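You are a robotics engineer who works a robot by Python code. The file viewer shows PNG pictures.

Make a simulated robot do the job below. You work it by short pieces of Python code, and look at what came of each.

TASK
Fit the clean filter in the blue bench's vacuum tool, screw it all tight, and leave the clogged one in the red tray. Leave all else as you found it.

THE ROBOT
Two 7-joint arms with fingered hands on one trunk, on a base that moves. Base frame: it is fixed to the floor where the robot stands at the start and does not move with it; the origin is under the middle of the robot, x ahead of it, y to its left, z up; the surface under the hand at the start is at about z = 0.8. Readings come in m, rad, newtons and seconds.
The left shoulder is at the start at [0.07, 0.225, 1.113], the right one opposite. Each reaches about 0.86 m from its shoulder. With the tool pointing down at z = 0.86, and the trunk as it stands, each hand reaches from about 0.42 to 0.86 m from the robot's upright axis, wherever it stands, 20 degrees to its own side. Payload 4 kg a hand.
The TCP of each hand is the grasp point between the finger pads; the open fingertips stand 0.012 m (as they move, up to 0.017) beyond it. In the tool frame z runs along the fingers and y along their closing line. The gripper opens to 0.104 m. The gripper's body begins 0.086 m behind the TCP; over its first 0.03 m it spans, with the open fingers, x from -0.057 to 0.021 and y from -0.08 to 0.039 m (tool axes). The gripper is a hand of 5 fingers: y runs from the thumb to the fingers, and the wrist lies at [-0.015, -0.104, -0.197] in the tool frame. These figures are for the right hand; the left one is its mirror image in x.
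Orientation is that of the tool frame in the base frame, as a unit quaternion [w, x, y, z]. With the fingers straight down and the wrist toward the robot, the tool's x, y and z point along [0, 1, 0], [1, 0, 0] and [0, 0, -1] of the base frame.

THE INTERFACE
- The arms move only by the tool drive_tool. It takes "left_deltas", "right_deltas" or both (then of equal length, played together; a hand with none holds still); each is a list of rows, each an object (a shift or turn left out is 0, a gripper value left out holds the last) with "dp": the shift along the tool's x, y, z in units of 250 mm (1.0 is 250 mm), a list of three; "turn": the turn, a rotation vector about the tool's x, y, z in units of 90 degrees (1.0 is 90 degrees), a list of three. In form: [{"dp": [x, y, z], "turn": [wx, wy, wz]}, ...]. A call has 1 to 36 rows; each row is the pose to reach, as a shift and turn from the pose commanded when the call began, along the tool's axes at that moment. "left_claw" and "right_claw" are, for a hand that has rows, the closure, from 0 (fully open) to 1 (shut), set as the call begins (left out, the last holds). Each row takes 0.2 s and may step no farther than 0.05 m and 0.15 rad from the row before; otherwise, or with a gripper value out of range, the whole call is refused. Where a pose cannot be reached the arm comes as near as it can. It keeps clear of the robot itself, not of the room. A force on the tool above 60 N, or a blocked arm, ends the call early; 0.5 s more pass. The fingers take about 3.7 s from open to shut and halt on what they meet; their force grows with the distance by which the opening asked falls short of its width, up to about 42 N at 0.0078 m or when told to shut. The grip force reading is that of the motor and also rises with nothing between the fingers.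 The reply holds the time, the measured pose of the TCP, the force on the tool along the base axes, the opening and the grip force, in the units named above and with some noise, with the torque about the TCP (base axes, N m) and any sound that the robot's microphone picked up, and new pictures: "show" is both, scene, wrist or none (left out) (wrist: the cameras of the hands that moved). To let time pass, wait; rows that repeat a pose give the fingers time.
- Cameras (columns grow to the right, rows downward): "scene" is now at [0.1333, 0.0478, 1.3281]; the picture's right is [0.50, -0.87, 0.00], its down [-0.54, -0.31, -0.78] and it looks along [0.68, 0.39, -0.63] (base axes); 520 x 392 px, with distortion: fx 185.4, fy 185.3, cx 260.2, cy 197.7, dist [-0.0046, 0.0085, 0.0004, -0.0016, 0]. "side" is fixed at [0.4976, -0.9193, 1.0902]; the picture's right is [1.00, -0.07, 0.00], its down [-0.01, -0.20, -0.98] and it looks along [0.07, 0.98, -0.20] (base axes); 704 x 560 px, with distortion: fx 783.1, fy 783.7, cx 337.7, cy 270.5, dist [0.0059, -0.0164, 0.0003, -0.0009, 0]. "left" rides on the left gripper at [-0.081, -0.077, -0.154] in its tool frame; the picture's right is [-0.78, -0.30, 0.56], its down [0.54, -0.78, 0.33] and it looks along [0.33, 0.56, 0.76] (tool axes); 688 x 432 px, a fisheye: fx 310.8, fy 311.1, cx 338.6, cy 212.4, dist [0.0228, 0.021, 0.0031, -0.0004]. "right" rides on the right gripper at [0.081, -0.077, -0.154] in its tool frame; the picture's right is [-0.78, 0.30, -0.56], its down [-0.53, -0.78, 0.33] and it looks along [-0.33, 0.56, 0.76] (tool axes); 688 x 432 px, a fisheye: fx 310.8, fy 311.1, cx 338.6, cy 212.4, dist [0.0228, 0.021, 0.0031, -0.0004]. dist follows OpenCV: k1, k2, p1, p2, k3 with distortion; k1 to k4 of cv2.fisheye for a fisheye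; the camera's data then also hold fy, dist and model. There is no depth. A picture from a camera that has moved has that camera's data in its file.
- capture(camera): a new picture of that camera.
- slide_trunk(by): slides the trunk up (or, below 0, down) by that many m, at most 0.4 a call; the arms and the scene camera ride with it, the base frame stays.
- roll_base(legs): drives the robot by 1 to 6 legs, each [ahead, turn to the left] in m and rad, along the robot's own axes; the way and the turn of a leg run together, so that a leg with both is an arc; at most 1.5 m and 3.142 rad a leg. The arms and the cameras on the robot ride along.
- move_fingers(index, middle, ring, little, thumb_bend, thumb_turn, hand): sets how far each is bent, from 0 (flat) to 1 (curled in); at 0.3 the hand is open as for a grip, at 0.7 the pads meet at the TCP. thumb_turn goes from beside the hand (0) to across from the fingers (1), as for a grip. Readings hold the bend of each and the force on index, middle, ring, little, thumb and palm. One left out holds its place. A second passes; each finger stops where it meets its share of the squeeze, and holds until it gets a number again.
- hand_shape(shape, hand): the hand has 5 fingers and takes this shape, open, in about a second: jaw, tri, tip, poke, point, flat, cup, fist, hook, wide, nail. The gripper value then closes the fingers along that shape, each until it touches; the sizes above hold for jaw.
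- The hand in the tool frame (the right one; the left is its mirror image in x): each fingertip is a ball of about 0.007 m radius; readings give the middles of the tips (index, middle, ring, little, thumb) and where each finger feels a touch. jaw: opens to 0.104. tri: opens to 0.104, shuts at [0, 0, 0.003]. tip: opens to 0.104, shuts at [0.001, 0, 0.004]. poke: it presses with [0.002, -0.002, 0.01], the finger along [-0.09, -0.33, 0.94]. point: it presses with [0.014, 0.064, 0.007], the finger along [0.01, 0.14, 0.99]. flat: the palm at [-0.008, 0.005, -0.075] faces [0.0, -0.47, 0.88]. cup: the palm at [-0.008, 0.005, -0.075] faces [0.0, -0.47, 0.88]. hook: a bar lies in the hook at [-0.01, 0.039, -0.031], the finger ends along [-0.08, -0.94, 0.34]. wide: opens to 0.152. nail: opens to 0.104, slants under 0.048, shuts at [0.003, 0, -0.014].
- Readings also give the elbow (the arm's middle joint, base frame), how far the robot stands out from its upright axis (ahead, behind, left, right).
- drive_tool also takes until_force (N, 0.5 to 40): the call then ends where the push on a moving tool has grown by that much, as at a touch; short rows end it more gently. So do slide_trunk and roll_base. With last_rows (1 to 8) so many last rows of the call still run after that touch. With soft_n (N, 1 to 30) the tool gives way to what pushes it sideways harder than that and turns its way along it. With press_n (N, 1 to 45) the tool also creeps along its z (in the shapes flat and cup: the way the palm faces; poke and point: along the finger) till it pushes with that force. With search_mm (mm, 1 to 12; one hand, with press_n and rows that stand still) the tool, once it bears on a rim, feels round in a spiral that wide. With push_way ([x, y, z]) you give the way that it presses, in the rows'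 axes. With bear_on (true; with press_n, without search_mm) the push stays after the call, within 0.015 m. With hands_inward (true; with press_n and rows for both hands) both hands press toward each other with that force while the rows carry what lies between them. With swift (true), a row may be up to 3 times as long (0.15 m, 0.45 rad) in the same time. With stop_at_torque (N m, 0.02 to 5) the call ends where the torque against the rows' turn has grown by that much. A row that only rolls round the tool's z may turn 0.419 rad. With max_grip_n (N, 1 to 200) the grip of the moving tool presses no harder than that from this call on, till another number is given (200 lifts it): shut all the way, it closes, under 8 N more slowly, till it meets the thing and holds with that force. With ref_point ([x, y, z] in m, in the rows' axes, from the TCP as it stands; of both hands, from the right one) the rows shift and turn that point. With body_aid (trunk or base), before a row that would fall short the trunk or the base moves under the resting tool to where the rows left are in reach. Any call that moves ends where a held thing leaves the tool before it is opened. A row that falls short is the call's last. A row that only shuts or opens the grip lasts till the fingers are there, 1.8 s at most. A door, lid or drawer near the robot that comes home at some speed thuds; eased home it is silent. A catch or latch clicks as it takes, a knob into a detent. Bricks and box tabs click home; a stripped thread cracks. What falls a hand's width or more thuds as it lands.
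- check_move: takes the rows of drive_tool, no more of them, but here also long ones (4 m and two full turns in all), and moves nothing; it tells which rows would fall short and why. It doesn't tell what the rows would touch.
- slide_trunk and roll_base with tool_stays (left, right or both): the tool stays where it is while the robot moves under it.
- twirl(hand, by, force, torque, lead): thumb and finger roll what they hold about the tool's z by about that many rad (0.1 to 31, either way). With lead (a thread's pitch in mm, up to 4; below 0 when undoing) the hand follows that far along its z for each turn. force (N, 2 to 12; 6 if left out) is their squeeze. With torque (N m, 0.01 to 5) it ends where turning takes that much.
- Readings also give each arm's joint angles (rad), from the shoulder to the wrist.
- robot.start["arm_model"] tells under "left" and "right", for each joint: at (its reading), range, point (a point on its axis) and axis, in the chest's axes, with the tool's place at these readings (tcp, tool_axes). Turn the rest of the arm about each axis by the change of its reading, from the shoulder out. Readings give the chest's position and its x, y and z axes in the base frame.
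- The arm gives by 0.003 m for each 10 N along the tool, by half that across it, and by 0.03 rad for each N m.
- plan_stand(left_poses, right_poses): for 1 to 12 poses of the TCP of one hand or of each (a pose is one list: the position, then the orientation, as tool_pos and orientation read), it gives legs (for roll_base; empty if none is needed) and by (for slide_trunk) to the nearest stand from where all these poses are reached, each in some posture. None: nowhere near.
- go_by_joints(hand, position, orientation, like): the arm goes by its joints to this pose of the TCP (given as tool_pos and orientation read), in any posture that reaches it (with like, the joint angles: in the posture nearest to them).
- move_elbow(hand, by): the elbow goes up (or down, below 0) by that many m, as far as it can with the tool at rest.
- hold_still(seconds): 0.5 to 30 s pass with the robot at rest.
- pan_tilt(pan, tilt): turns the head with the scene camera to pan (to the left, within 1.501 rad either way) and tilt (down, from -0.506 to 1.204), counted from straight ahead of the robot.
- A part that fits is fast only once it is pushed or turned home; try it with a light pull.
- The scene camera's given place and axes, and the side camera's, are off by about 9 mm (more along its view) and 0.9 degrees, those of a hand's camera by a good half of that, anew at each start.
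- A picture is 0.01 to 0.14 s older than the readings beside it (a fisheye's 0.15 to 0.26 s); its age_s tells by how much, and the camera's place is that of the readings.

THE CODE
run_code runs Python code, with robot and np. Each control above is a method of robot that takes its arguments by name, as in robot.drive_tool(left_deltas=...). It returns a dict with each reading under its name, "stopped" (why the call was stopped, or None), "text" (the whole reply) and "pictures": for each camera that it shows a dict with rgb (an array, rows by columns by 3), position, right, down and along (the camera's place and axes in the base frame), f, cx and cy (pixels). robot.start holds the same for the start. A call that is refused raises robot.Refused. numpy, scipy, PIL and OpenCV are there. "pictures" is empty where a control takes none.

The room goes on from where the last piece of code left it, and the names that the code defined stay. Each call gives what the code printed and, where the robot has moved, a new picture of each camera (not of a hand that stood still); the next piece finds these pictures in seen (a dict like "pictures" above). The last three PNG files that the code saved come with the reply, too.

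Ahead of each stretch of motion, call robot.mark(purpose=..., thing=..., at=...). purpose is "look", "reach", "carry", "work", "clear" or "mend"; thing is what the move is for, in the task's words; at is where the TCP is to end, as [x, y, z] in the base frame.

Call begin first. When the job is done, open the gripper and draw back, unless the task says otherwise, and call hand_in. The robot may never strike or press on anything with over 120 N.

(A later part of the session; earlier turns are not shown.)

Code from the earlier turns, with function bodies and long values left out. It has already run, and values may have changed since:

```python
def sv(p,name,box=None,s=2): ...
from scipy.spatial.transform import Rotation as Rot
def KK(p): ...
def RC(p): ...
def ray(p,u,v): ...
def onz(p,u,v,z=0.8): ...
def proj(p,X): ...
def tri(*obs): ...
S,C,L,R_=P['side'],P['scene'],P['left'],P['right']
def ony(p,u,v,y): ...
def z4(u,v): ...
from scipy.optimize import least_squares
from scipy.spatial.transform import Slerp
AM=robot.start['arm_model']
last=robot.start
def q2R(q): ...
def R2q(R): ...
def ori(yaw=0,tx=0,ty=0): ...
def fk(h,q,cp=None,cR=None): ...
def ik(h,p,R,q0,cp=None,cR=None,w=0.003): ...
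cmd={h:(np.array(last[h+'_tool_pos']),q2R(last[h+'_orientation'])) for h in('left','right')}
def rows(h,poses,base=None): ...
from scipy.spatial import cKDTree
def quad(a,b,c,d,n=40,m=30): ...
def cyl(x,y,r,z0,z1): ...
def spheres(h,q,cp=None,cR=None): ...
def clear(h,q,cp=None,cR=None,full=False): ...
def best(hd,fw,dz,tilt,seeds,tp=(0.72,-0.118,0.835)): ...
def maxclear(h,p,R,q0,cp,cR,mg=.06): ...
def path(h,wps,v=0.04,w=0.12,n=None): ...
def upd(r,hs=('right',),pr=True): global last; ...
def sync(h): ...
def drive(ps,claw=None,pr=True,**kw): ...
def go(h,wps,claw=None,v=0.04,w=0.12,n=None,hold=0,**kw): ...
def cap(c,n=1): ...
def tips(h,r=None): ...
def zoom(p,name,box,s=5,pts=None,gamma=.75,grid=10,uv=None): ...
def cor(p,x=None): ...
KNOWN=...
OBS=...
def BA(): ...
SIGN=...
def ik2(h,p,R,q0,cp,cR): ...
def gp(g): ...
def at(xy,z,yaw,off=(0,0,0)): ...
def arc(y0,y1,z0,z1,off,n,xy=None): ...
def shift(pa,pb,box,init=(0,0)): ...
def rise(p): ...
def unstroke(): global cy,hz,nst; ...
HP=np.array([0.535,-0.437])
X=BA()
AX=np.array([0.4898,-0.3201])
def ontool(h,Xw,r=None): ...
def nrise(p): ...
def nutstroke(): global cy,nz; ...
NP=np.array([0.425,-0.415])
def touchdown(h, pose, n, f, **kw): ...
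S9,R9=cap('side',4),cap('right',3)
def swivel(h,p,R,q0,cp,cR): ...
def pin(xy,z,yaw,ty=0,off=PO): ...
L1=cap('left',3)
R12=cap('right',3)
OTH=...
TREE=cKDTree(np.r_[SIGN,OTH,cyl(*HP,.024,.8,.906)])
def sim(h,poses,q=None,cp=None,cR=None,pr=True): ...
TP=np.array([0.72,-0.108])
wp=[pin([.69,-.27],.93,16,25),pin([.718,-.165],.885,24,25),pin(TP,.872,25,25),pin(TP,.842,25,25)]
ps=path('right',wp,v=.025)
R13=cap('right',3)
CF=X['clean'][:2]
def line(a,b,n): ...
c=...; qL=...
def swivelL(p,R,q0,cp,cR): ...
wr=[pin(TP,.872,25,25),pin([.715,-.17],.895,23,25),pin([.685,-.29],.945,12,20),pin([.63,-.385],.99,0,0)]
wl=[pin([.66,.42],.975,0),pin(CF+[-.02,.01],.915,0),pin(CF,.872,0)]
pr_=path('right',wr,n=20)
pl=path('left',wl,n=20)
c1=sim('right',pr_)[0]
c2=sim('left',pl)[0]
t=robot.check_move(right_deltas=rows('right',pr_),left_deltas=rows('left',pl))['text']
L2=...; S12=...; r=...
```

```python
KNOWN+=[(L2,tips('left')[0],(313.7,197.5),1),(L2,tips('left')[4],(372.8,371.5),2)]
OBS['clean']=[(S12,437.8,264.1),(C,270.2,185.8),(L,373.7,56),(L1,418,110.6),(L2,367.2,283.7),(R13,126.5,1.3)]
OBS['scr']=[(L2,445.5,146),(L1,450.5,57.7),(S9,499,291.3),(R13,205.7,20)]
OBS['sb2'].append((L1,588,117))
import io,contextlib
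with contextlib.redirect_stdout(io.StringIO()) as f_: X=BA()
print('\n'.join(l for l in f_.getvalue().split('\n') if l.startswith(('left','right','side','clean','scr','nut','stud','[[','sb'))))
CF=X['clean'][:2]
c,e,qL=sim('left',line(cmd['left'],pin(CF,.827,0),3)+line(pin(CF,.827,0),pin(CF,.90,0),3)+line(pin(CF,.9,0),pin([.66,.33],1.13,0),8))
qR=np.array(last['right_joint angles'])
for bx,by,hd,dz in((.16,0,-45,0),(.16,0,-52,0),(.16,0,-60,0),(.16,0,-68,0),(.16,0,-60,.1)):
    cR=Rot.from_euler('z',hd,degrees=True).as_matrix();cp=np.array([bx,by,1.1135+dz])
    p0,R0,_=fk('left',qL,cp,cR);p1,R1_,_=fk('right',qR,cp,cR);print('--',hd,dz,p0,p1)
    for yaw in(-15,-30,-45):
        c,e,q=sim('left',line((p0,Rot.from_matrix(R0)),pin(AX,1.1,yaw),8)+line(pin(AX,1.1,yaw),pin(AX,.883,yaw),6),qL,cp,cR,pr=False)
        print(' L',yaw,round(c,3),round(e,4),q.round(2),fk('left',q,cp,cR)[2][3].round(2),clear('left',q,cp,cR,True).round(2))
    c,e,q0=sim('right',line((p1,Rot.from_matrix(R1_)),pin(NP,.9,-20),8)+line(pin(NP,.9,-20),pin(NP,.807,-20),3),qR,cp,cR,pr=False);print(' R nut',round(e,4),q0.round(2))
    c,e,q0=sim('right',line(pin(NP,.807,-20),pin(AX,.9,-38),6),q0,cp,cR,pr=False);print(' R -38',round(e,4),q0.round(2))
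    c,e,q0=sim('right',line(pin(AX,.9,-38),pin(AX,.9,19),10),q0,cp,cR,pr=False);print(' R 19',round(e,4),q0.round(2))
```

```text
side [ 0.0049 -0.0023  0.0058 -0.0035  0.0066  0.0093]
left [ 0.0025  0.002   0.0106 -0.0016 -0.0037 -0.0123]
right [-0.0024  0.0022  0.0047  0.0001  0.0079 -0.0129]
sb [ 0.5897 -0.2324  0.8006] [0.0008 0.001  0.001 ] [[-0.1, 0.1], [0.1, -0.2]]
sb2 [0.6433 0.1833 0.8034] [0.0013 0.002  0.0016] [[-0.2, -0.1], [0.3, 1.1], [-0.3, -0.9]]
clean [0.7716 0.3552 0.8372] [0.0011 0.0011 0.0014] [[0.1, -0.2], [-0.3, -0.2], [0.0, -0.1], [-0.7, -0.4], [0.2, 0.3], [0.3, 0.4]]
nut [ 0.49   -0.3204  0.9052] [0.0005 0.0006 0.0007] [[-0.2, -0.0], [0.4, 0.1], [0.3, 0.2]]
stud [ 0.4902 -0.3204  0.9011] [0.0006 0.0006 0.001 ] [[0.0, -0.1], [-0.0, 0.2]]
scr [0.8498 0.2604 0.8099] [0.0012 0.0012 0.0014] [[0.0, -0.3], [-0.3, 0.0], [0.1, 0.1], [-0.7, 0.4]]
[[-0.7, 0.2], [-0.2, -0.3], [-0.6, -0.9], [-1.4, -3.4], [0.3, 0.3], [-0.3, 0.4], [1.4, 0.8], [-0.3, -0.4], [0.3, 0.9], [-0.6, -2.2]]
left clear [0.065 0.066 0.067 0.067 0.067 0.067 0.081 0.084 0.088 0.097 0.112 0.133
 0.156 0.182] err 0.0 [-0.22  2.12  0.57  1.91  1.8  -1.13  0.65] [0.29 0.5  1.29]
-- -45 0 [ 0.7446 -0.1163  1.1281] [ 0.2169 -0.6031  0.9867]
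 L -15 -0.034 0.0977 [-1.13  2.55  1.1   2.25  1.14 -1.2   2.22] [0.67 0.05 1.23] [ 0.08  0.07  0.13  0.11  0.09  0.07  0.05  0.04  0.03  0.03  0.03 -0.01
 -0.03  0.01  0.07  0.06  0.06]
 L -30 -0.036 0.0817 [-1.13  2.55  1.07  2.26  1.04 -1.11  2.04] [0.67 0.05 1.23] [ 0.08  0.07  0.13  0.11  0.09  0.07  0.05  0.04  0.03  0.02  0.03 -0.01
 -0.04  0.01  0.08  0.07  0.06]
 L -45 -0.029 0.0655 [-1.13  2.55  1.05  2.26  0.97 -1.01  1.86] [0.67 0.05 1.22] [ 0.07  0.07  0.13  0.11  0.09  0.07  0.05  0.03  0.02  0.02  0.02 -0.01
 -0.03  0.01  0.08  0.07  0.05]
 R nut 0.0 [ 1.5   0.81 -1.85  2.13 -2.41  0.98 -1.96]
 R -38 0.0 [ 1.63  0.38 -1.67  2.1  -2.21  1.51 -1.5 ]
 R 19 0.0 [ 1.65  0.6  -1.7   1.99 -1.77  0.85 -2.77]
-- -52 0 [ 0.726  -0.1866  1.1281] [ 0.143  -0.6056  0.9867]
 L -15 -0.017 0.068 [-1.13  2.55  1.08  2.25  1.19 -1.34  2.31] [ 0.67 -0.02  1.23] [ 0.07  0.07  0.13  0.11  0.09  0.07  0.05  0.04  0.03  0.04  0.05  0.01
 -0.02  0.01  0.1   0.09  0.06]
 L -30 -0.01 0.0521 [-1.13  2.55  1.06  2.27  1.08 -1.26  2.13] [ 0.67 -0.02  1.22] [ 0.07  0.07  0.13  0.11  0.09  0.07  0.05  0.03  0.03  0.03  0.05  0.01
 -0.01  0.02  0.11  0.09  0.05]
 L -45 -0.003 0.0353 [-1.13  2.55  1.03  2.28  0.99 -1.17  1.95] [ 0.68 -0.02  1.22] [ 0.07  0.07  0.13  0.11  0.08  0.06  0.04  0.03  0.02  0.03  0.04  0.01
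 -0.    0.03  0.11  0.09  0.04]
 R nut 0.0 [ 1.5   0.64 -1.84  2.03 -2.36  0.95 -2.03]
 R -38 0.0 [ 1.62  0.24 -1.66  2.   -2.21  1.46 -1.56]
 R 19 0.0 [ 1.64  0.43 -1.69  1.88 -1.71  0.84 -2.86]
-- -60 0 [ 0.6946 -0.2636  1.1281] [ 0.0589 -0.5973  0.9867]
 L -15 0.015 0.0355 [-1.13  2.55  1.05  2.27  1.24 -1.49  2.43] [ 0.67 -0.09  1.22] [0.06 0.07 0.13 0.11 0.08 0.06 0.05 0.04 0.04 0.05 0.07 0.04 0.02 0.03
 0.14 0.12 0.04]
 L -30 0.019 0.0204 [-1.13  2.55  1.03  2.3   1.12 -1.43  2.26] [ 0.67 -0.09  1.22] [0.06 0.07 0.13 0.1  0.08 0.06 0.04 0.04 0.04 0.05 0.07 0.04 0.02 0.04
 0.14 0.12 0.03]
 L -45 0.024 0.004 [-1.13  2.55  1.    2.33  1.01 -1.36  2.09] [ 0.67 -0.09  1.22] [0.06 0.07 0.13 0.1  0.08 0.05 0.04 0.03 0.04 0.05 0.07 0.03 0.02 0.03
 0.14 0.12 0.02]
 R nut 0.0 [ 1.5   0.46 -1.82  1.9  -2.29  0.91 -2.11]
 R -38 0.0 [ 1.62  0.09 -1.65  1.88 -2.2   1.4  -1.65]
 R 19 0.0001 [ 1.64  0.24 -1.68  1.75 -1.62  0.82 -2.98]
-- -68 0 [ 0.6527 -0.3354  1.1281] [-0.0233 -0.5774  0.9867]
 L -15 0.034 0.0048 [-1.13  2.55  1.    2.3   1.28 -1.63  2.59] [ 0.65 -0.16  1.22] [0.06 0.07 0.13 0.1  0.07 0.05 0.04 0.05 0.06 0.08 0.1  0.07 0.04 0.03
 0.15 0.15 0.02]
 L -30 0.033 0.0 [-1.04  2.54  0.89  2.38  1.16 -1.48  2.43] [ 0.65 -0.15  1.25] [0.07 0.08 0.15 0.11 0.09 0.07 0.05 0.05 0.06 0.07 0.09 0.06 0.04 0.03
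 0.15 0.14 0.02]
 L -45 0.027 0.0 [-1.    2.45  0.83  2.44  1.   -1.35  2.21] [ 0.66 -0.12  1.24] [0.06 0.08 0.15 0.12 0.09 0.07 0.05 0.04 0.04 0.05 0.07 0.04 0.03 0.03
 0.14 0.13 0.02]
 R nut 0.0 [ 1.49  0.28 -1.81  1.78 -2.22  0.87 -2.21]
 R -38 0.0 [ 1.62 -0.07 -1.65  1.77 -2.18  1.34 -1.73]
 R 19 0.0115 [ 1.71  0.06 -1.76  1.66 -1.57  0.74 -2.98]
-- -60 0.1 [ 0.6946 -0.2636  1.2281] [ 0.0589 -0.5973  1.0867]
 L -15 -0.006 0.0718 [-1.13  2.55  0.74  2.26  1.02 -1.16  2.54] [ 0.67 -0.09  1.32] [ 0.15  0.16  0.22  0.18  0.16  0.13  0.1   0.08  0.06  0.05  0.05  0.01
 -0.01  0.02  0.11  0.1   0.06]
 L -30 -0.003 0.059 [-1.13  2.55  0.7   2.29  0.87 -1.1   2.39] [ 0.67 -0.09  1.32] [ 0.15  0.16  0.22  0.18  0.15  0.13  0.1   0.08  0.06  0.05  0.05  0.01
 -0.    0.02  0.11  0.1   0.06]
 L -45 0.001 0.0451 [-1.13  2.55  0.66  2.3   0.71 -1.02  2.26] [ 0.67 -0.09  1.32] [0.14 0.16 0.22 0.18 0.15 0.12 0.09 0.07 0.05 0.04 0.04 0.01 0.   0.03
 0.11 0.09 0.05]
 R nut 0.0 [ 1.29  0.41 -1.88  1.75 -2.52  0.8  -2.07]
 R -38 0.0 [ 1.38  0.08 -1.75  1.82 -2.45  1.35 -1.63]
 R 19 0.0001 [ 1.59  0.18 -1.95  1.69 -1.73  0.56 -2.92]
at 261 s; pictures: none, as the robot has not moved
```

```python
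c,e,qG=sim('left',line(cmd['left'],pin(CF,.827,0),3)+line(pin(CF,.827,0),pin(CF,.89,0),3),pr=False)
def stand(bx,by,hd,dz): return np.array([bx,by,1.1140+dz]),Rot.from_euler('z',hd,degrees=True).as_matrix()
for back in(pin([.55,.455],1.0,0),pin([.53,.36],.99,-10),pin([.51,.28],.99,-20)):
  c,e,qL=sim('left',line(pin(CF,.89,0),pin([.68,.37],.98,0),5)+line(pin([.68,.37],.98,0),back,8),qG,pr=False);print('back',back[0],round(c,3),round(e,4),qL.round(2))
  for st in((.16,0,-35,.15),(.16,0,-35,.25),(.16,0,-25,.2)):
    cp,cR=stand(*st);p0,R0,_=fk('left',qL,cp,cR)
    for yaw in(-30,):
        mid=pin([.45,-.2],1.02,yaw)
        c,e,q=sim('left',line((p0,Rot.from_matrix(R0)),mid,10)+line(mid,pin(AX,.95,yaw),5)+line(pin(AX,.95,yaw),pin(AX,.883,yaw),3),qL,cp,cR,pr=False)
        print(' L',st,p0.round(2),yaw,round(c,3),round(e,4),q.round(2),fk('left',q,cp,cR)[2][3].round(2))
for st in((.16,0,-35,.15),(.16,0,-25,.15),(.16,0,-25,.05),(.12,.01,-25,.0),(.12,.01,-25,.15),(.12,.01,-32,.15)):
    cp,cR=stand(*st)
    for yaw in(-20,-40):
        q,e=ik2('left',*pin(AX,.883,yaw),np.array([1.4,0,-1.5,1.8,.9,-1.4,1.6]),cp,cR)
        print(st,yaw,round(e,4),q.round(2),swivelL(*pin(AX,.883,yaw),q,cp,cR))
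```

```text
back [0.55   0.4545 1.0035] 0.079 0.0 [ 0.68  2.14 -0.72  2.17  1.78 -0.73  0.29]
 L (0.16, 0, -35, 0.15) [0.74 0.15 1.15] -30 -0.015 0.1912 [-1.13  2.55  0.74  2.25  0.66 -0.65  2.16] [0.66 0.14 1.37]
 L (0.16, 0, -35, 0.25) [0.74 0.15 1.25] -30 0.028 0.0329 [ 1.12  0.03 -1.98  1.52  0.45 -1.37  1.97] [ 0.58 -0.03  1.21]
 L (0.16, 0, -25, 0.2) [0.7  0.25 1.2 ] -30 0.028 0.0346 [ 1.16 -0.12 -1.91  1.5   0.52 -1.4   1.82] [ 0.56 -0.    1.18]
back [0.5299 0.3595 0.9935] 0.079 0.0 [ 0.65  2.11 -0.61  2.41  1.67 -0.73  0.44]
 L (0.16, 0, -35, 0.15) [0.67 0.09 1.14] -30 -0.015 0.1912 [-1.13  2.55  0.74  2.25  0.66 -0.65  2.16] [0.66 0.14 1.37]
 L (0.16, 0, -35, 0.25) [0.67 0.09 1.24] -30 0.028 0.0381 [ 1.16  0.   -2.03  1.52  0.5  -1.35  2.02] [ 0.58 -0.04  1.22]
 L (0.16, 0, -25, 0.2) [0.64 0.17 1.19] -30 0.015 0.2665 [-1.13  2.55  0.72  2.27  0.51 -0.53  2.15] [0.63 0.22 1.42]
back [0.5098 0.2795 0.9935] 0.079 0.0131 [ 0.03  1.33  0.44  2.49  1.52 -1.5   0.51]
 L (0.16, 0, -35, 0.15) [0.61 0.03 1.14] -30 -0.015 0.1912 [-1.13  2.55  0.74  2.25  0.66 -0.65  2.16] [0.66 0.14 1.37]
 L (0.16, 0, -35, 0.25) [0.61 0.03 1.24] -30 0.034 0.2523 [-1.13  2.55  0.58  2.23  0.48 -0.54  2.28] [0.66 0.14 1.47]
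 L (0.16, 0, -25, 0.2) [0.6  0.11 1.19] -30 0.015 0.2665 [-1.13  2.55  0.72  2.27  0.51 -0.53  2.15] [0.63 0.22 1.42]
(0.16, 0, -35, 0.15) -20 0.0 [ 1.23  0.03 -1.81  1.69  0.62 -1.66  2.03] ['-0.16:-0.019[3]', '-0.11:0.018[4]', '-0.06:0.033[13]', '-0.01:0.033[13]', '0.04:0.033[13]', '0.09:0.033[13] J2!']
(0.16, 0, -35, 0.15) -40 0.0 [ 1.25  0.14 -1.82  1.79  0.54 -1.45  1.75] ['-0.16:-0.020[3]', '-0.11:0.012[5]', '-0.06:0.029[12]', '-0.01:0.029[12]', '0.04:0.029[12]', '0.09:0.029[12] J3!']
(0.16, 0, -25, 0.15) -20 0.0 [ 1.2  -0.15 -1.8   1.54  0.59 -1.6   1.9 ] ['-0.16:-0.006[2]', '-0.11:0.027[3]', '-0.06:0.033[13]', '-0.01:0.033[13]', '0.04:0.033[13] J2!', '0.09:0.033[13] J2!']
(0.16, 0, -25, 0.15) -40 0.0 [ 1.24 -0.05 -1.83  1.65  0.56 -1.37  1.65] ['-0.16:-0.014[2]', '-0.11:0.020[4]', '-0.06:0.029[12]', '-0.01:0.029[12]', '0.04:0.029[12]', '0.09:0.029[12] J2!']
(0.16, 0, -25, 0.05) -20 0.0 [ 1.43 -0.15 -1.7   1.67  0.81 -1.7   1.91] ['-0.16:-0.051[2]', '-0.11:-0.050[2]', '-0.06:-0.016[2]', '-0.01:0.026[4]', '0.04:0.033[13]', '0.09:0.033[13]']
(0.16, 0, -25, 0.05) -40 0.0 [ 1.41 -0.03 -1.69  1.77  0.75 -1.5   1.61] ['-0.16:-0.041[3]', '-0.11:-0.043[3]', '-0.06:-0.015[3]', '-0.01:0.019[5]', '0.04:0.029[12]', '0.09:0.029[12]']
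(0.12, 0.01, -25, 0.0) -20 0.0 [ 1.52 -0.1  -1.62  1.62  0.89 -1.68  1.79] ['-0.16:-0.038[2] J6!', '-0.11:-0.041[2]', '-0.06:-0.032[2]', '-0.01:-0.008[2]', '0.04:0.033[13]', '0.09:0.033[13]']
(0.12, 0.01, -25, 0.0) -40 0.0 [ 1.5   0.01 -1.6   1.71  0.85 -1.48  1.48] ['-0.16:-0.051[2]', '-0.11:-0.050[2]', '-0.06:-0.045[2]', '-0.01:-0.014[2]', '0.04:0.029[12]', '0.09:0.029[12]']
(0.12, 0.01, -25, 0.15) -20 0.0 [ 1.22 -0.12 -1.78  1.46  0.6  -1.52  1.82] ['-0.16:0.022[2]', '-0.11:0.033[13]', '-0.06:0.033[13]', '-0.01:0.033[13]', '0.04:0.033[13] J2!', '0.09:0.033[13] J2!']
(0.12, 0.01, -25, 0.15) -40 0.0 [ 1.26 -0.02 -1.81  1.56  0.59 -1.28  1.56] ['-0.16:0.009[2]', '-0.11:0.029[12]', '-0.06:0.029[12]', '-0.01:0.029[12]', '0.04:0.029[12]', '0.09:0.029[12] J2!']
(0.12, 0.01, -32, 0.15) -20 0.0 [ 1.24  0.02 -1.78  1.57  0.61 -1.57  1.9 ] ['-0.16:0.000[2]', '-0.11:0.029[3]', '-0.06:0.033[13]', '-0.01:0.033[13]', '0.04:0.033[13]', '0.09:0.033[13] J2!']
(0.12, 0.01, -32, 0.15) -40 0.0 [ 1.26  0.12 -1.8   1.67  0.57 -1.34  1.63] ['-0.16:-0.008[2]', '-0.11:0.023[4]', '-0.06:0.029[12]', '-0.01:0.029[12]', '0.04:0.029[12]', '0.09:0.029[12] J3!']
at 261 s; pictures: none, as the robot has not moved
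```

```python
c,e,qG=sim('left',line(cmd['left'],pin(CF,.827,0),3)+line(pin(CF,.827,0),pin(CF,.89,0),3)+line(pin(CF,.89,0),pin([.75,.36],.99,0),5),pr=False);print(qG)
def jsim(h,qa,qb,cp=None,cR=None):
    Ps=[];tl=[];cl=[]
    for s in np.linspace(0,1,15):
        q=qa+(qb-qa)*s;p,R,_=fk(h,q,cp,cR);Ps.append(p);tl.append(np.degrees(np.arccos(np.clip(-R[2,2],-1,1))));cl.append(min(clear(h,q,cp,cR),TREE.query(p+R[:,2]*.03)[0]-.02))
    Ps=np.array(Ps);d=Ps[-1]-Ps[0];u=np.clip((Ps-Ps[0])@d/(d@d),0,1);dev=np.linalg.norm(Ps-Ps[0]-u[:,None]*d,axis=1)
    return f'dev {dev.max():.3f} sink {min(Ps[0,2],Ps[-1,2])-Ps[:,2].min():.3f} tilt {max(tl):.0f} clear {min(cl):.3f} mid {Ps[7].round(2)}'
print('before turning, trunk up .18')
cp,cR=stand(.1618,0,0,.18)
for P2 in(pin([.62,.25],1.17,0),pin([.62,.12],1.17,0),pin([.60,.0],1.17,0)):
    for j1 in(.3,.7,1.1):
        q,e=ik2('left',*P2,np.array([j1,1.0,-j1,2.1,1.2,-1.5,1.0]),cp,cR);print(P2[0],round(e,4),q.round(2),jsim('left',qG,q,cp,cR))
print('after turning')
cp,cR=stand(.123,.01,-30,.18);print(fk('left',qG,cp,cR)[0])
for P2 in(pin([.55,-.15],1.15,-30),pin([.5,-.3],1.12,-30),pin([.49,-.32],1.05,-30)):
    for j1 in(.7,1.1,1.4):
        q,e=ik2('left',*P2,np.array([j1,.5,-j1-.2,2.1,1.,-1.5,1.5]),cp,cR);print(P2[0],round(e,4),q.round(2),jsim('left',qG,q,cp,cR))
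        c,e,q2=sim('left',line(P2,pin([.485,-.32],1.08,-30),4)+line(pin([.485,-.32],1.08,-30),pin(AX,.883,-30),6),q,cp,cR,pr=False);print('     then',round(c,3),round(e,4),q2.round(2),fk('left',q2,cp,cR)[2][3].round(2))
```

```text
[-0.6558  2.1687  0.5397  1.7378  1.612  -0.7547  0.6679]
before turning, trunk up .18
[0.62   0.2495 1.1735] 0.0 [ 0.95  0.98 -0.53  2.31  1.04 -1.82  0.91] dev 0.147 sink 0.043 tilt 10 clear 0.081 mid [0.62 0.43 1.13]
[0.62   0.2495 1.1735] 0.0 [ 1.07  1.07 -0.69  2.31  1.1  -1.72  0.97] dev 0.145 sink 0.039 tilt 10 clear 0.081 mid [0.62 0.43 1.14]
[0.62   0.2495 1.1735] 0.0 [ 1.28  1.16 -0.95  2.31  1.15 -1.6   1.03] dev 0.145 sink 0.035 tilt 11 clear 0.081 mid [0.62 0.43 1.14]
[0.62   0.1195 1.1735] 0.0001 [ 1.24  0.62 -0.91  2.27  0.93 -1.99  1.25] dev 0.167 sink 0.095 tilt 21 clear 0.018 mid [0.62 0.4  1.08]
[0.62   0.1195 1.1735] 0.0 [ 1.33  0.67 -1.02  2.27  0.99 -1.91  1.3 ] dev 0.160 sink 0.089 tilt 22 clear 0.022 mid [0.62 0.4  1.08]
[0.62   0.1195 1.1735] 0.0 [ 1.49  0.73 -1.19  2.27  1.07 -1.79  1.38] dev 0.153 sink 0.080 tilt 24 clear 0.022 mid [0.63 0.39 1.09]
[ 0.6    -0.0005  1.1735] 0.0001 [ 1.47  0.29 -1.21  2.13  0.98 -1.99  1.57] dev 0.171 sink 0.125 tilt 34 clear 0.022 mid [0.64 0.35 1.04]
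[ 0.6    -0.0005  1.1735] 0.0001 [ 1.47  0.29 -1.21  2.13  0.98 -1.99  1.57] dev 0.170 sink 0.125 tilt 35 clear 0.022 mid [0.64 0.35 1.04]
[ 0.6    -0.0005  1.1735] 0.0 [ 1.61  0.33 -1.34  2.13  1.08 -1.86  1.65] dev 0.156 sink 0.110 tilt 37 clear 0.027 mid [0.65 0.33 1.06]
after turning
[0.8107 0.0301 1.1687]
[ 0.5498 -0.1504  1.1535] 0.0 [ 1.37  0.55 -1.15  2.25  0.94 -1.91  1.44] dev 0.170 sink 0.100 tilt 26 clear 0.006 mid [0.71 0.11 1.06]
     then 0.033 0.0 [ 1.24  0.   -1.88  1.54  0.58 -1.37  1.81] [ 0.56 -0.    1.18]
[ 0.5498 -0.1504  1.1535] 0.0 [ 1.54  0.6  -1.33  2.25  1.03 -1.78  1.53] dev 0.159 sink 0.088 tilt 29 clear 0.009 mid [0.71 0.09 1.07]
     then 0.033 0.0 [ 1.27 -0.01 -1.91  1.54  0.6  -1.36  1.84] [ 0.56 -0.    1.19]
[ 0.5498 -0.1504  1.1535] 0.0 [ 1.68  0.62 -1.48  2.25  1.09 -1.67  1.59] dev 0.150 sink 0.078 tilt 31 clear 0.014 mid [0.71 0.08 1.08]
     then 0.033 0.0 [ 1.29 -0.01 -1.94  1.54  0.62 -1.34  1.86] [ 0.56 -0.01  1.2 ]
[ 0.4998 -0.3004  1.1235] 0.0 [ 1.38  0.08 -1.31  1.82  0.77 -1.87  1.5 ] dev 0.213 sink 0.151 tilt 36 clear -0.023 mid [0.73 0.08 0.98]
     then 0.033 0.0 [ 1.23  0.01 -1.87  1.54  0.57 -1.38  1.8 ] [ 0.56 -0.    1.18]
[ 0.4998 -0.3004  1.1235] 0.0 [ 1.52  0.11 -1.44  1.82  0.9  -1.76  1.6 ] dev 0.195 sink 0.132 tilt 40 clear -0.028 mid [0.73 0.06 0.99]
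     then 0.033 0.0 [ 1.26 -0.   -1.9   1.54  0.6  -1.36  1.83] [ 0.56 -0.    1.19]
[ 0.4998 -0.3004  1.1235] 0.0 [ 1.63  0.12 -1.55  1.82  0.99 -1.67  1.67] dev 0.182 sink 0.119 tilt 43 clear -0.022 mid [0.73 0.04 1.  ]
     then 0.033 0.0 [ 1.28 -0.01 -1.93  1.54  0.61 -1.35  1.85] [ 0.56 -0.01  1.19]
[ 0.4898 -0.3204  1.0535] 0.0 [ 1.22  0.03 -1.37  1.75  0.59 -1.8   1.49] dev 0.263 sink 0.144 tilt 35 clear -0.036 mid [0.72 0.1  0.92]
     then 0.033 0.0 [ 1.2   0.01 -1.83  1.54  0.54 -1.4   1.77] [0.55 0.   1.17]
[ 0.4898 -0.3204  1.0535] 0.0 [ 1.37  0.05 -1.51  1.75  0.74 -1.7   1.61] dev 0.243 sink 0.126 tilt 39 clear -0.036 mid [0.72 0.07 0.94]
     then 0.033 0.0 [ 1.24  0.   -1.87  1.54  0.57 -1.38  1.8 ] [ 0.56 -0.    1.18]
[ 0.4898 -0.3204  1.0535] 0.0 [ 1.48  0.05 -1.62  1.75  0.83 -1.62  1.7 ] dev 0.228 sink 0.112 tilt 42 clear -0.035 mid [0.72 0.05 0.95]
     then 0.033 0.0 [ 1.26 -0.   -1.9   1.54  0.59 -1.36  1.83] [ 0.56 -0.    1.19]
at 261 s; pictures: none, as the robot has not moved
```

```python
PL=np.array([-0.0005,0,0.0035])
sync('left')
r=go('left',[pin(CF,.85,0,0,PL),pin(CF,.8265,0,0,PL)],claw=gp(.036),n=10)
print(ontool('left',np.r_[CF,.8265]),r['left_fingertips'],r['left_joint angles'])
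L3=cap('left',4);zoom(cor(L3),'a.png',(280,200,420,350),6,np.r_[tips('left'),[X['clean']]],gamma=.55)
```

```text
t 265.7 stopped: None
  left [0.7724, 0.3551, 0.8315] [-0.1  0.1 -0. ] F [-0.3, -0.5, -1.0] T [-0.02, 0.04, 0.0] gap 0.0346 gf 0.0 [0.1, 0.0, 0.0, 0.0, 0.0, 0.0]
   left joints allow a turn about the tool's z of : [0.0, -1.047]
[ 0.0001 -0.0008  0.005 ] [[-0.0009, 0.0256, 0.004], [0.0088, -0.0039, -0.0474], [0.0257, -0.0071, -0.0563], [0.0362, -0.0076, -0.0619], [0.0001, -0.0255, 0.0037]] [-1.063, 2.288, 0.496, 1.627, 1.216, -0.417, 1.061]
at 266 s; pictures: scene, left, side, a.png
```

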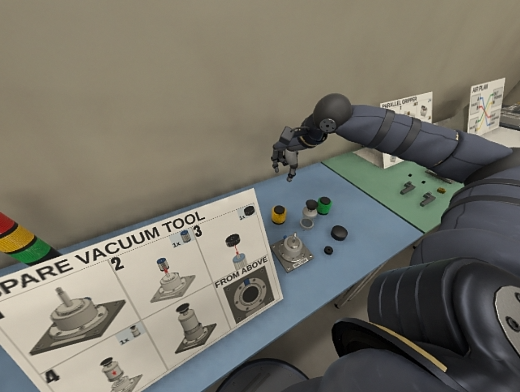

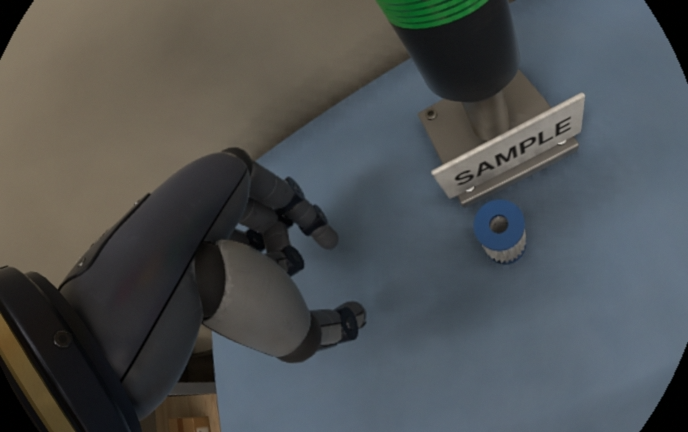

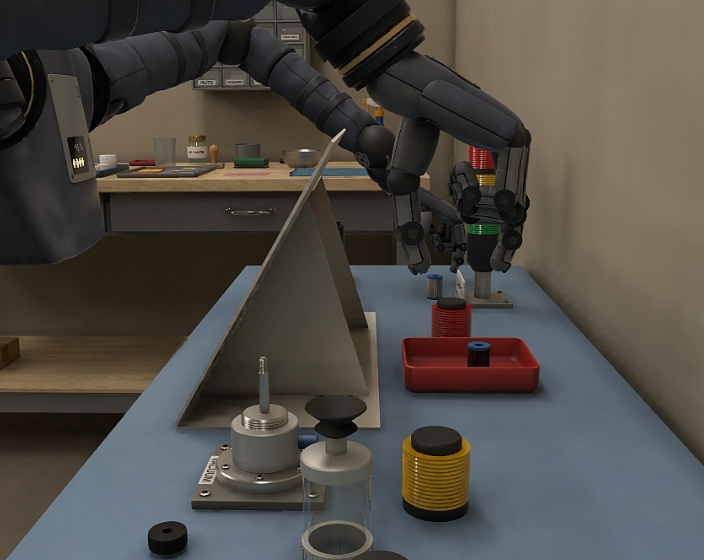

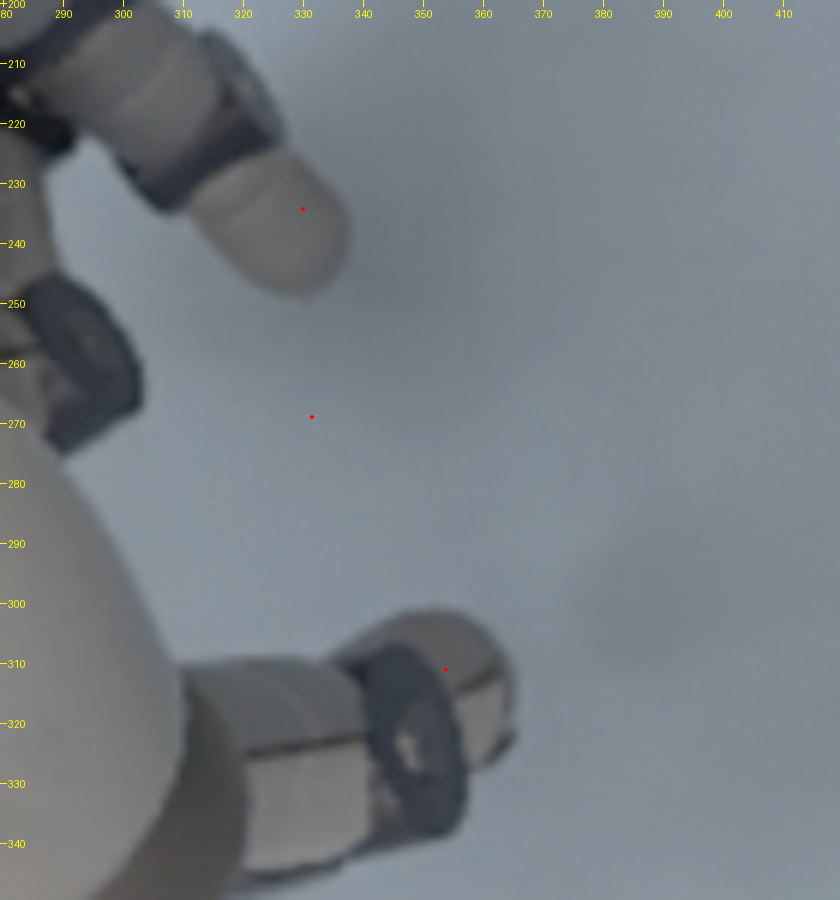

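```python
print(last['text'][-300:])
L4=cap('left',4);S13=cap('side',4)
print(shift(L3,L4,(475,200,525,250)))
zoom(cor(L4),'a.png',(410,80,610,280),5);zoom(cor(S13),'b.png',(385,235,495,315),9,tips('left'),gamma=.55)
print(onz(cor(L4),499,224,.8372),tri((cor(L4),499,224),(cor(S13),434.5,275.5)))
print('label top corners',tri((cor(L4),432,172),(cor(L2),449.5,205),(cor(S13),457.5,269)),tri((cor(L4),585,94),(cor(L2),577,141),(cor(S13),464,281)))
```

```text
f: [0.0, -1.047]
trunk travel left (down, up): [-0.616, 0.324]
robot x, y, heading: [0.1599, -0.0021, -0.001]
stands out: [0.66, 0.27, 0.546, 0.621]
chest position: [0.1638, -0.0007, 1.1189]
chest axes: [[1.0, -0.0019, -0.0001], [0.0019, 1.0, 0.0], [0.0001, 0.0, 1.0]]
head pan, tilt: [-0.618, 0.752]
[-0.005 -0.   ]
[0.7462 0.2678 0.8372] (array([0.7473, 0.2676, 0.8362]), [0.0007, 0.0007])
label top corners (array([0.7871, 0.2819, 0.8425]), [0.0012, 0.0005, 0.0008]) (array([0.7756, 0.1933, 0.8423]), [0.0017, 0.0005, 0.0013])
at 266 s; pictures: a.png, b.png
```

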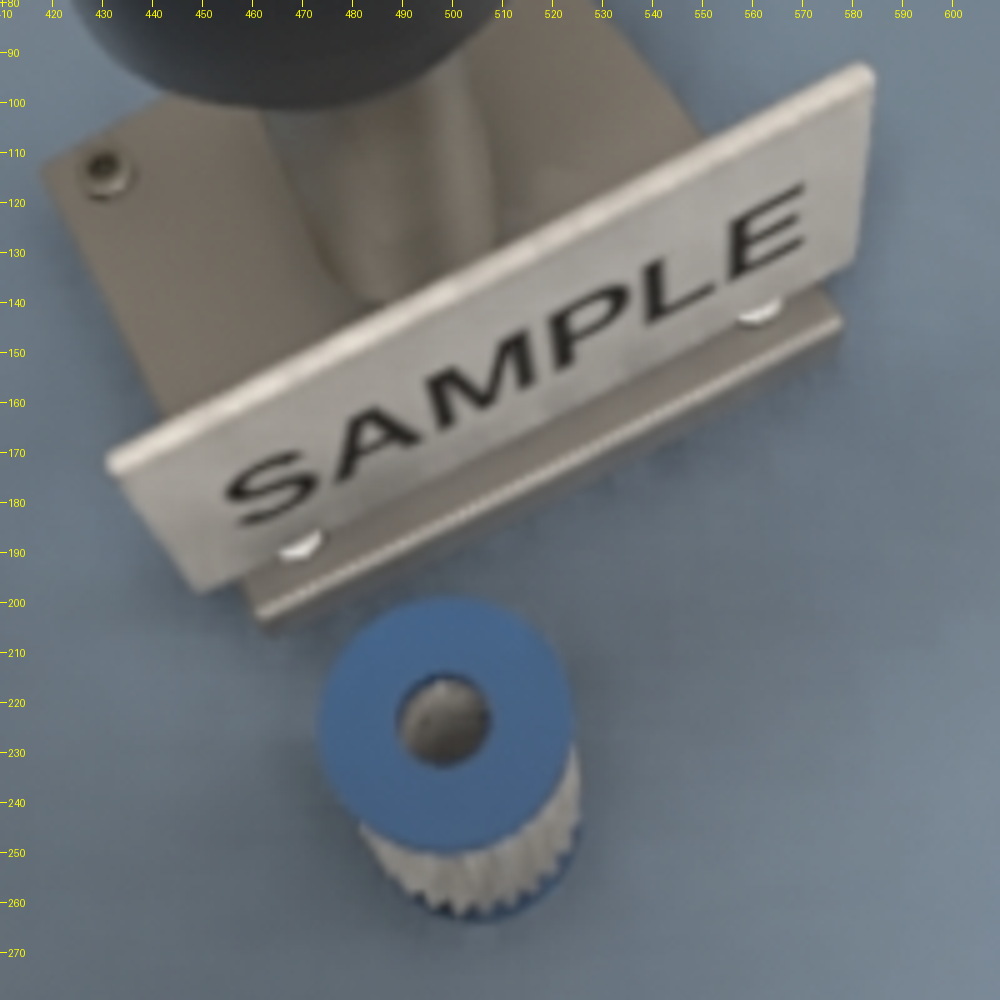

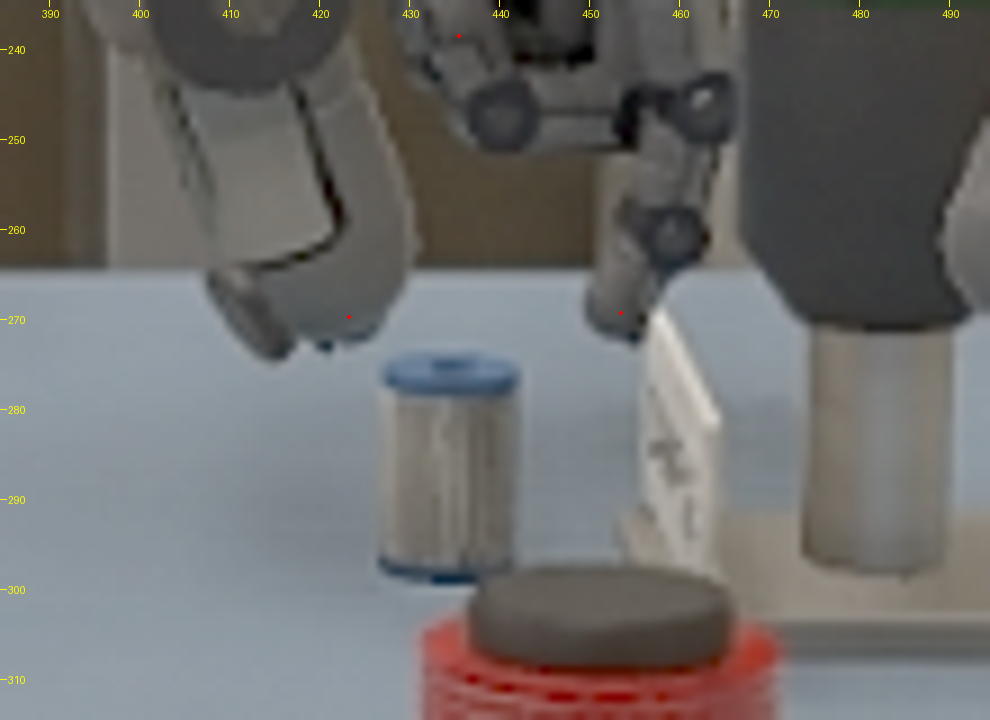

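```python
CF=onz(cor(L4),498.2,223.6,.8370)[:2];print(CF)
HS=np.array([(0,.0235,.004,.0075),(0,.029,.008,.003),(-.005,.031,-.008,.0075),(.003,.031,-.008,.0075),(-.003,.033,-.02,.008),(-.004,.035,-.034,.010),(-.006,.031,-.052,.01),(-.008,.027,-.07,.012),(0,-.0245,.003,.0085),(0,-.033,-.014,.011),(0,-.038,-.05,.013),
(.011,.032,-.030,.01),(.01,.002,-.033,.009),(.011,.032,-.05,.009),(.011,.032,-.07,.011),(.028,.024,-.034,.01),(.026,-.005,-.04,.009),(.03,.026,-.055,.009),(.03,.027,-.075,.011),(.044,.013,-.045,.01),(.04,-.007,-.048,.009),(.047,.016,-.08,.012),(.045,-.01,-.095,.015),(.04,-.04,-.115,.018)])
LAB=quad((.7865,.283,.8),(.775,.193,.8),(.7865,.283,.843),(.775,.193,.843),50,25)
STK=np.array([[.8155+r*np.cos(a),.2335+r*np.sin(a),z] for a in np.linspace(0,6.28,60) for z in np.arange(.8,1.07,.003) for r in[.026 if z>.848 else .012]])
T2=cKDTree(np.r_[LAB,STK])
def hclear(pose):
    p,R=pose;d=T2.query(p+R.apply(HS[:,:3]))[0]-HS[:,3];return d.min(),d.argmin()
def pinL(xy,z,yaw,tx=0,ty=0):
    R=ori(yaw,tx,ty);return (np.r_[xy,z]-R.apply(PL),R)
print(ori(0,10,0).apply([0,0,1]),ori(0,0,10).apply([0,0,1]))
for yaw in(25,0,-30,-50,-65,-80,-95):
    for tx,ty in((0,0),(-10,0),(0,15),(0,28)):
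        g=pinL(CF,.828,yaw,tx,ty);hv=pinL(CF,.87,yaw,tx,ty);up=pinL([.765,.345],.87,0)
        c,e,q=sim('left',line(cmd['left'],up,3)+line(up,hv,10)+line(hv,g,3),pr=False)
        print(yaw,tx,ty,'hand',np.round(hclear(g),4),'arm',round(c,3),round(e,4),q.round(2))
```

```text
[0.7467 0.268 ]
[-0.1736  0.     -0.9848] [ 0.      0.1736 -0.9848]
25 0 0 hand [0.0015 2.    ] arm 0.019 0.0 [-1.11  2.48  0.63  1.83  0.98 -0.91  1.89]
25 -10 0 hand [0.0038 2.    ] arm -0.007 0.0 [-1.13  2.5   0.59  1.93  0.7  -1.03  2.15]
25 0 15 hand [0. 2.] arm 0.005 0.0178 [-1.13  2.55  0.68  1.8   1.08 -1.09  1.72]
25 0 28 hand [-0.0093  7.    ] arm 0.004 0.0463 [-1.13  2.55  0.71  1.81  1.09 -1.2   1.59]
0 0 0 hand [-0.0012  2.    ] arm 0.019 0.0 [-1.07  2.39  0.55  1.83  0.93 -0.58  1.49]
0 -10 0 hand [0.0014 2.    ] arm 0.027 0.0 [-1.07  2.35  0.51  1.94  0.45 -0.65  1.9 ]
0 0 15 hand [-0.0015  2.    ] arm 0.006 0.0 [-1.12  2.49  0.64  1.84  0.89 -0.88  1.46]
0 0 28 hand [-0.0024  4.    ] arm -0.011 0.0163 [-1.13  2.55  0.65  1.87  0.86 -1.04  1.42]
-30 0 0 hand [0.0002 3.    ] arm 0.01 0.0 [-1.05  2.36  0.47  1.7   1.8  -0.22  0.18]
-30 -10 0 hand [0.0026 3.    ] arm 0.025 0.0 [-1.1   2.22  0.54  1.78  0.97 -0.12  0.86]
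-30 0 15 hand [0.0014 3.    ] arm 0.009 0.0 [-1.07  2.37  0.55  1.84  0.85 -0.46  0.98]
-30 0 28 hand [0.0025 3.    ] arm 0.012 0.0 [-1.1   2.43  0.57  1.93  0.57 -0.72  1.16]
-50 0 0 hand [0.005 3.   ] arm 0.004 0.0001 [-1.13  2.33  0.58  1.55  2.59 -0.42 -0.92]
-50 -10 0 hand [0.0069 3.    ] arm 0.019 0.0081 [-1.13  2.23  0.57  1.62  2.84 -0.31 -1.24]
-50 0 15 hand [0.0071 3.    ] arm 0.011 0.0 [-1.03  2.36  0.47  1.76  1.53 -0.17  0.02]
-50 0 28 hand [0.0089 3.    ] arm 0.016 0.0 [-1.08  2.32  0.53  1.9   0.5  -0.39  0.86]
-65 0 0 hand [ 0.0007 18.    ] arm -0.0 0.0067 [-1.13  2.39  0.54  1.46  2.84 -0.59 -1.34]
-65 -10 0 hand [ 0.0114 15.    ] arm 0.015 0.025 [-1.13  2.26  0.6   1.55  2.84 -0.52 -1.41]
-65 0 15 hand [ 0.0112 15.    ] arm 0.013 0.0 [-1.1   2.29  0.57  1.66  2.44 -0.3  -1.15]
-65 0 28 hand [0.0155 3.    ] arm 0.024 0.0 [-1.05  2.29  0.48  1.83  0.83 -0.11  0.32]
-80 0 0 hand [-0.0047 21.    ] arm -0.002 0.0207 [-1.13  2.42  0.55  1.41  2.84 -0.74 -1.54]
-80 -10 0 hand [ 0.0081 15.    ] arm 0.015 0.0407 [-1.13  2.3   0.6   1.48  2.84 -0.7  -1.59]
-80 0 15 hand [ 0.0096 19.    ] arm 0.014 0.0001 [-1.13  2.33  0.56  1.54  2.83 -0.51 -1.73]
-80 0 28 hand [ 0.02 19.  ] arm 0.02 0.0001 [-1.01  2.38  0.33  1.72  0.46  0.23  0.57]
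-95 0 0 hand [-0.0106 21.    ] arm 0.001 0.0326 [-1.13  2.47  0.54  1.36  2.84 -0.88 -1.75]
-95 -10 0 hand [-0.0017 21.    ] arm 0.017 0.0543 [-1.13  2.36  0.6   1.41  2.84 -0.87 -1.77]
-95 0 15 hand [ 0.008 19.   ] arm 0.015 0.014 [-1.13  2.36  0.57  1.48  2.84 -0.69 -1.93]
-95 0 28 hand [ 0.0212 19.    ] arm 0.002 0.0088 [-1.13  2.24  0.59  1.62  2.84 -0.48 -2.11]
at 266 s; pictures: none, as the robot has not moved
```

```python
GY,GT=-52,26
wp=[pinL([.770,.353],.858,-4,0,2),pinL([.752,.315],.868,-28,0,15),pinL(CF+[-.001,.002],.858,GY,0,GT)]
ps=path('left',wp,v=.02,w=.09);q=np.array(last['left_joint angles'])
for p_ in ps+line(ps[-1],pinL(CF,.828,GY,0,GT),2):
    q,e=ik2('left',*p_,q,None,None);d=clear('left',q,full=True)
    print(p_[0].round(3),round(e,4),q.round(2),d[:11].min().round(3),d[11:].round(3),np.round(hclear(p_)[0],4))
qG=q;cp,cR=stand(.1638,0,0,.185)
for P2 in(pinL([.66,.25],1.17,-15,0,GT),pinL([.68,.27],1.17,-20,0,GT),pinL([.66,.32],1.17,-15,0,GT),pinL([.68,.30],1.17,-5,0,GT)):
    for j1 in(.7,1.2):
        q,e=ik2('left',*P2,np.array([j1,1.0,-j1,2.1,.8,-1.2,1.0]),cp,cR);print(P2[0],round(e,4),q.round(2),jsim('left',qG,q,cp,cR))
        cp2,cR2=stand(.123,.01,-30,.185);p0,R0,_=fk('left',q,cp2,cR2);m1=pinL([.53,-.27],1.14,-45,0,GT);m2=pinL(AX,1.05,-45,0,GT)
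        c,e,q2=sim('left',line((p0,Rot.from_matrix(R0)),m1,10)+line(m1,m2,4)+line(m2,pinL(AX,.883,-45,0,GT),6),q,cp2,cR2,pr=False);print('     then',round(c,3),round(e,4),q2.round(2),fk('left',q2,cp2,cR2)[2][3].round(2),clear('left',q2,cp2,cR2,True).round(2))
```

```text
[0.771 0.356 0.837] 0.0 [-1.02  2.3   0.45  1.64  1.22 -0.4   1.07] 0.087 [0.071 0.082 0.079 0.068 0.11  0.052] 0.0616
[0.771 0.355 0.851] 0.0 [-0.98  2.31  0.43  1.66  1.29 -0.4   1.  ] 0.1 [0.081 0.087 0.077 0.07  0.111 0.066] 0.0618
[0.77  0.353 0.862] 0.0 [-0.95  2.31  0.43  1.67  1.33 -0.41  0.91] 0.11 [0.09  0.088 0.074 0.074 0.113 0.07 ] 0.0618
[0.768 0.35  0.865] 0.0 [-0.93  2.31  0.43  1.68  1.33 -0.41  0.86] 0.113 [0.092 0.084 0.069 0.08  0.115 0.063] 0.0578
[0.765 0.344 0.867] 0.0 [-0.93  2.3   0.43  1.71  1.3  -0.42  0.82] 0.114 [0.093 0.08  0.062 0.08  0.116 0.053] 0.0519
[0.761 0.337 0.869] 0.0 [-0.92  2.3   0.44  1.74  1.26 -0.42  0.78] 0.115 [0.093 0.075 0.055 0.07  0.107 0.042] 0.0451
[0.757 0.33  0.871] 0.0 [-0.91  2.3   0.45  1.77  1.22 -0.42  0.75] 0.116 [0.093 0.07  0.047 0.06  0.098 0.03 ] 0.0387
[0.754 0.322 0.871] 0.0 [-0.91  2.3   0.45  1.79  1.17 -0.42  0.72] 0.108 [0.094 0.066 0.039 0.051 0.09  0.019] 0.0329
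[0.752 0.315 0.872] 0.0 [-0.91  2.3   0.46  1.82  1.14 -0.42  0.69] 0.101 [0.093 0.063 0.033 0.044 0.084 0.01 ] 0.027
[0.75  0.308 0.871] 0.0 [-0.92  2.3   0.47  1.83  1.1  -0.4   0.65] 0.095 [0.092 0.061 0.029 0.038 0.079 0.002] 0.0227
[0.749 0.301 0.87 ] 0.0 [-0.92  2.3   0.47  1.85  1.05 -0.39  0.63] 0.09 [ 0.092  0.059  0.026  0.034  0.075 -0.007] 0.0207
[0.747 0.293 0.869] 0.0 [-0.93  2.3   0.48  1.87  1.   -0.38  0.61] 0.085 [ 0.092  0.058  0.024  0.03   0.071 -0.012] 0.0203
[0.746 0.285 0.867] 0.0 [-0.94  2.3   0.48  1.88  0.94 -0.36  0.59] 0.081 [ 0.092  0.056  0.022  0.027  0.068 -0.014] 0.0192
[0.745 0.277 0.864] 0.0 [-0.95  2.3   0.49  1.89  0.88 -0.34  0.58] 0.077 [ 0.089  0.056  0.021  0.026  0.066 -0.016] 0.0178
[0.745 0.272 0.862] 0.0 [-0.96  2.3   0.49  1.9   0.83 -0.32  0.58] 0.074 [ 0.086  0.055  0.021  0.026  0.065 -0.013] 0.0175
[0.745 0.269 0.861] 0.0 [-0.97  2.3   0.49  1.9   0.8  -0.31  0.59] 0.073 [ 0.084  0.055  0.022  0.026  0.065 -0.011] 0.017
[0.745 0.268 0.846] 0.0 [-1.02  2.3   0.52  1.89  0.72 -0.32  0.65] 0.074 [ 0.079  0.054  0.021  0.029  0.066 -0.011] 0.0129
[0.746 0.267 0.831] 0.0 [-1.08  2.3   0.54  1.87  0.63 -0.32  0.72] 0.074 [ 0.071  0.053  0.02   0.033  0.068 -0.012] 0.0094
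[0.6597 0.249  1.1734] 0.0 [ 1.25  0.91 -0.98  2.25  0.82 -1.83  0.61] dev 0.264 sink 0.000 tilt 36 clear -0.011 mid [0.65 0.51 1.09]
     then 0.033 0.0 [ 1.22 -0.19 -1.94  1.34  0.57 -1.55  1.38] [ 0.51 -0.05  1.18] [0.22 0.14 0.08 0.07 0.07 0.07 0.08 0.09 0.1  0.11 0.13 0.1  0.06 0.03
 0.15 0.17 0.02]
[0.6597 0.249  1.1734] 0.0 [ 1.51  0.99 -1.28  2.25  0.91 -1.69  0.72] dev 0.263 sink 0.000 tilt 35 clear -0.011 mid [0.65 0.5  1.09]
     then 0.033 0.0 [ 1.22 -0.2  -1.94  1.34  0.57 -1.55  1.38] [ 0.51 -0.05  1.18] [0.22 0.14 0.08 0.07 0.07 0.07 0.08 0.09 0.1  0.11 0.13 0.1  0.06 0.03
 0.15 0.17 0.02]
[0.6796 0.269  1.1734] 0.0 [ 1.17  0.97 -0.89  2.19  0.84 -1.71  0.44] dev 0.257 sink 0.000 tilt 37 clear -0.011 mid [0.66 0.52 1.1 ]
     then 0.033 0.0 [ 1.22 -0.19 -1.94  1.34  0.57 -1.55  1.38] [ 0.51 -0.05  1.18] [0.22 0.14 0.08 0.07 0.07 0.07 0.08 0.09 0.1  0.11 0.13 0.1  0.06 0.03
 0.15 0.17 0.02]
[0.6796 0.269  1.1734] 0.0 [ 1.45  1.05 -1.22  2.19  0.92 -1.57  0.55] dev 0.259 sink 0.000 tilt 36 clear -0.011 mid [0.66 0.51 1.1 ]
     then 0.033 0.0 [ 1.22 -0.19 -1.94  1.34  0.57 -1.55  1.38] [ 0.51 -0.05  1.18] [0.22 0.14 0.08 0.07 0.07 0.07 0.08 0.09 0.1  0.11 0.13 0.1  0.06 0.03
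 0.15 0.17 0.02]
[0.6597 0.319  1.1734] 0.0 [ 1.09  1.11 -0.79  2.24  0.87 -1.69  0.44] dev 0.203 sink 0.000 tilt 38 clear -0.011 mid [0.66 0.52 1.13]
     then 0.033 0.0 [ 1.22 -0.19 -1.94  1.34  0.57 -1.55  1.38] [ 0.51 -0.05  1.18] [0.22 0.14 0.08 0.07 0.07 0.07 0.08 0.09 0.1  0.11 0.13 0.1  0.06 0.03
 0.15 0.17 0.02]
[0.6597 0.319  1.1734] 0.0 [ 1.41  1.2  -1.17  2.24  0.94 -1.56  0.54] dev 0.210 sink 0.000 tilt 37 clear -0.011 mid [0.65 0.52 1.12]
     then 0.033 0.0 [ 1.22 -0.19 -1.94  1.34  0.57 -1.55  1.38] [ 0.51 -0.05  1.18] [0.22 0.14 0.08 0.07 0.07 0.07 0.08 0.09 0.1  0.11 0.13 0.1  0.06 0.03
 0.15 0.17 0.02]
[0.6799 0.2989 1.1734] 0.0 [ 1.22  0.96 -0.95  2.15  0.78 -1.84  0.61] dev 0.253 sink 0.000 tilt 38 clear -0.011 mid [0.65 0.54 1.1 ]
     then 0.033 0.0 [ 1.22 -0.19 -1.94  1.34  0.57 -1.55  1.38] [ 0.51 -0.05  1.18] [0.22 0.14 0.08 0.07 0.07 0.07 0.08 0.09 0.1  0.11 0.13 0.1  0.06 0.03
 0.15 0.17 0.02]
[0.6799 0.2989 1.1734] 0.0 [ 1.49  1.03 -1.28  2.15  0.88 -1.71  0.73] dev 0.255 sink 0.000 tilt 36 clear -0.011 mid [0.65 0.53 1.1 ]
     then 0.033 0.0 [ 1.22 -0.2  -1.94  1.34  0.57 -1.55  1.38] [ 0.51 -0.05  1.18] [0.22 0.14 0.08 0.07 0.07 0.07 0.08 0.09 0.1  0.11 0.13 0.1  0.06 0.03
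 0.15 0.17 0.02]
at 266 s; pictures: none, as the robot has not moved
```

```python
robot.mark(purpose='reach',thing='clean filter',at=list(pinL(CF,.828,GY,0,GT)[0]))
wp=[pinL([.768,.353],.858,-4,0,2),pinL([.745,.315],.868,-28,0,15),pinL(CF+[-.001,.002],.856,GY,0,GT)]
r=go('left',wp,v=.02,w=.09);print(r['left_joint angles'])
L5=cap('left',4);S14=cap('side',4);zoom(cor(L5),'a.png',(280,160,460,350),5,np.r_[tips('left'),[np.r_[CF,.837]]],gamma=.55);zoom(cor(S14),'b.png',(385,225,495,305),9,np.r_[tips('left'),[np.r_[CF,.837]]],gamma=.55)
```

```text
t 269.2 stopped: None
  left [0.747, 0.2675, 0.8613] [ 26.1  -0.  -52.1] F [0.2, 0.0, 1.4] T [-0.01, -0.01, 0.03] gap 0.0346 gf 0.1 [0.0, 0.0, 0.0, 0.1, 0.0, 0.0]
   left joints allow a turn about the tool's z of : [0.175, -1.222]
[-0.977, 2.311, 0.501, 1.895, 0.787, -0.314, 0.6]
at 269 s; pictures: scene, left, side, a.png, b.png
```

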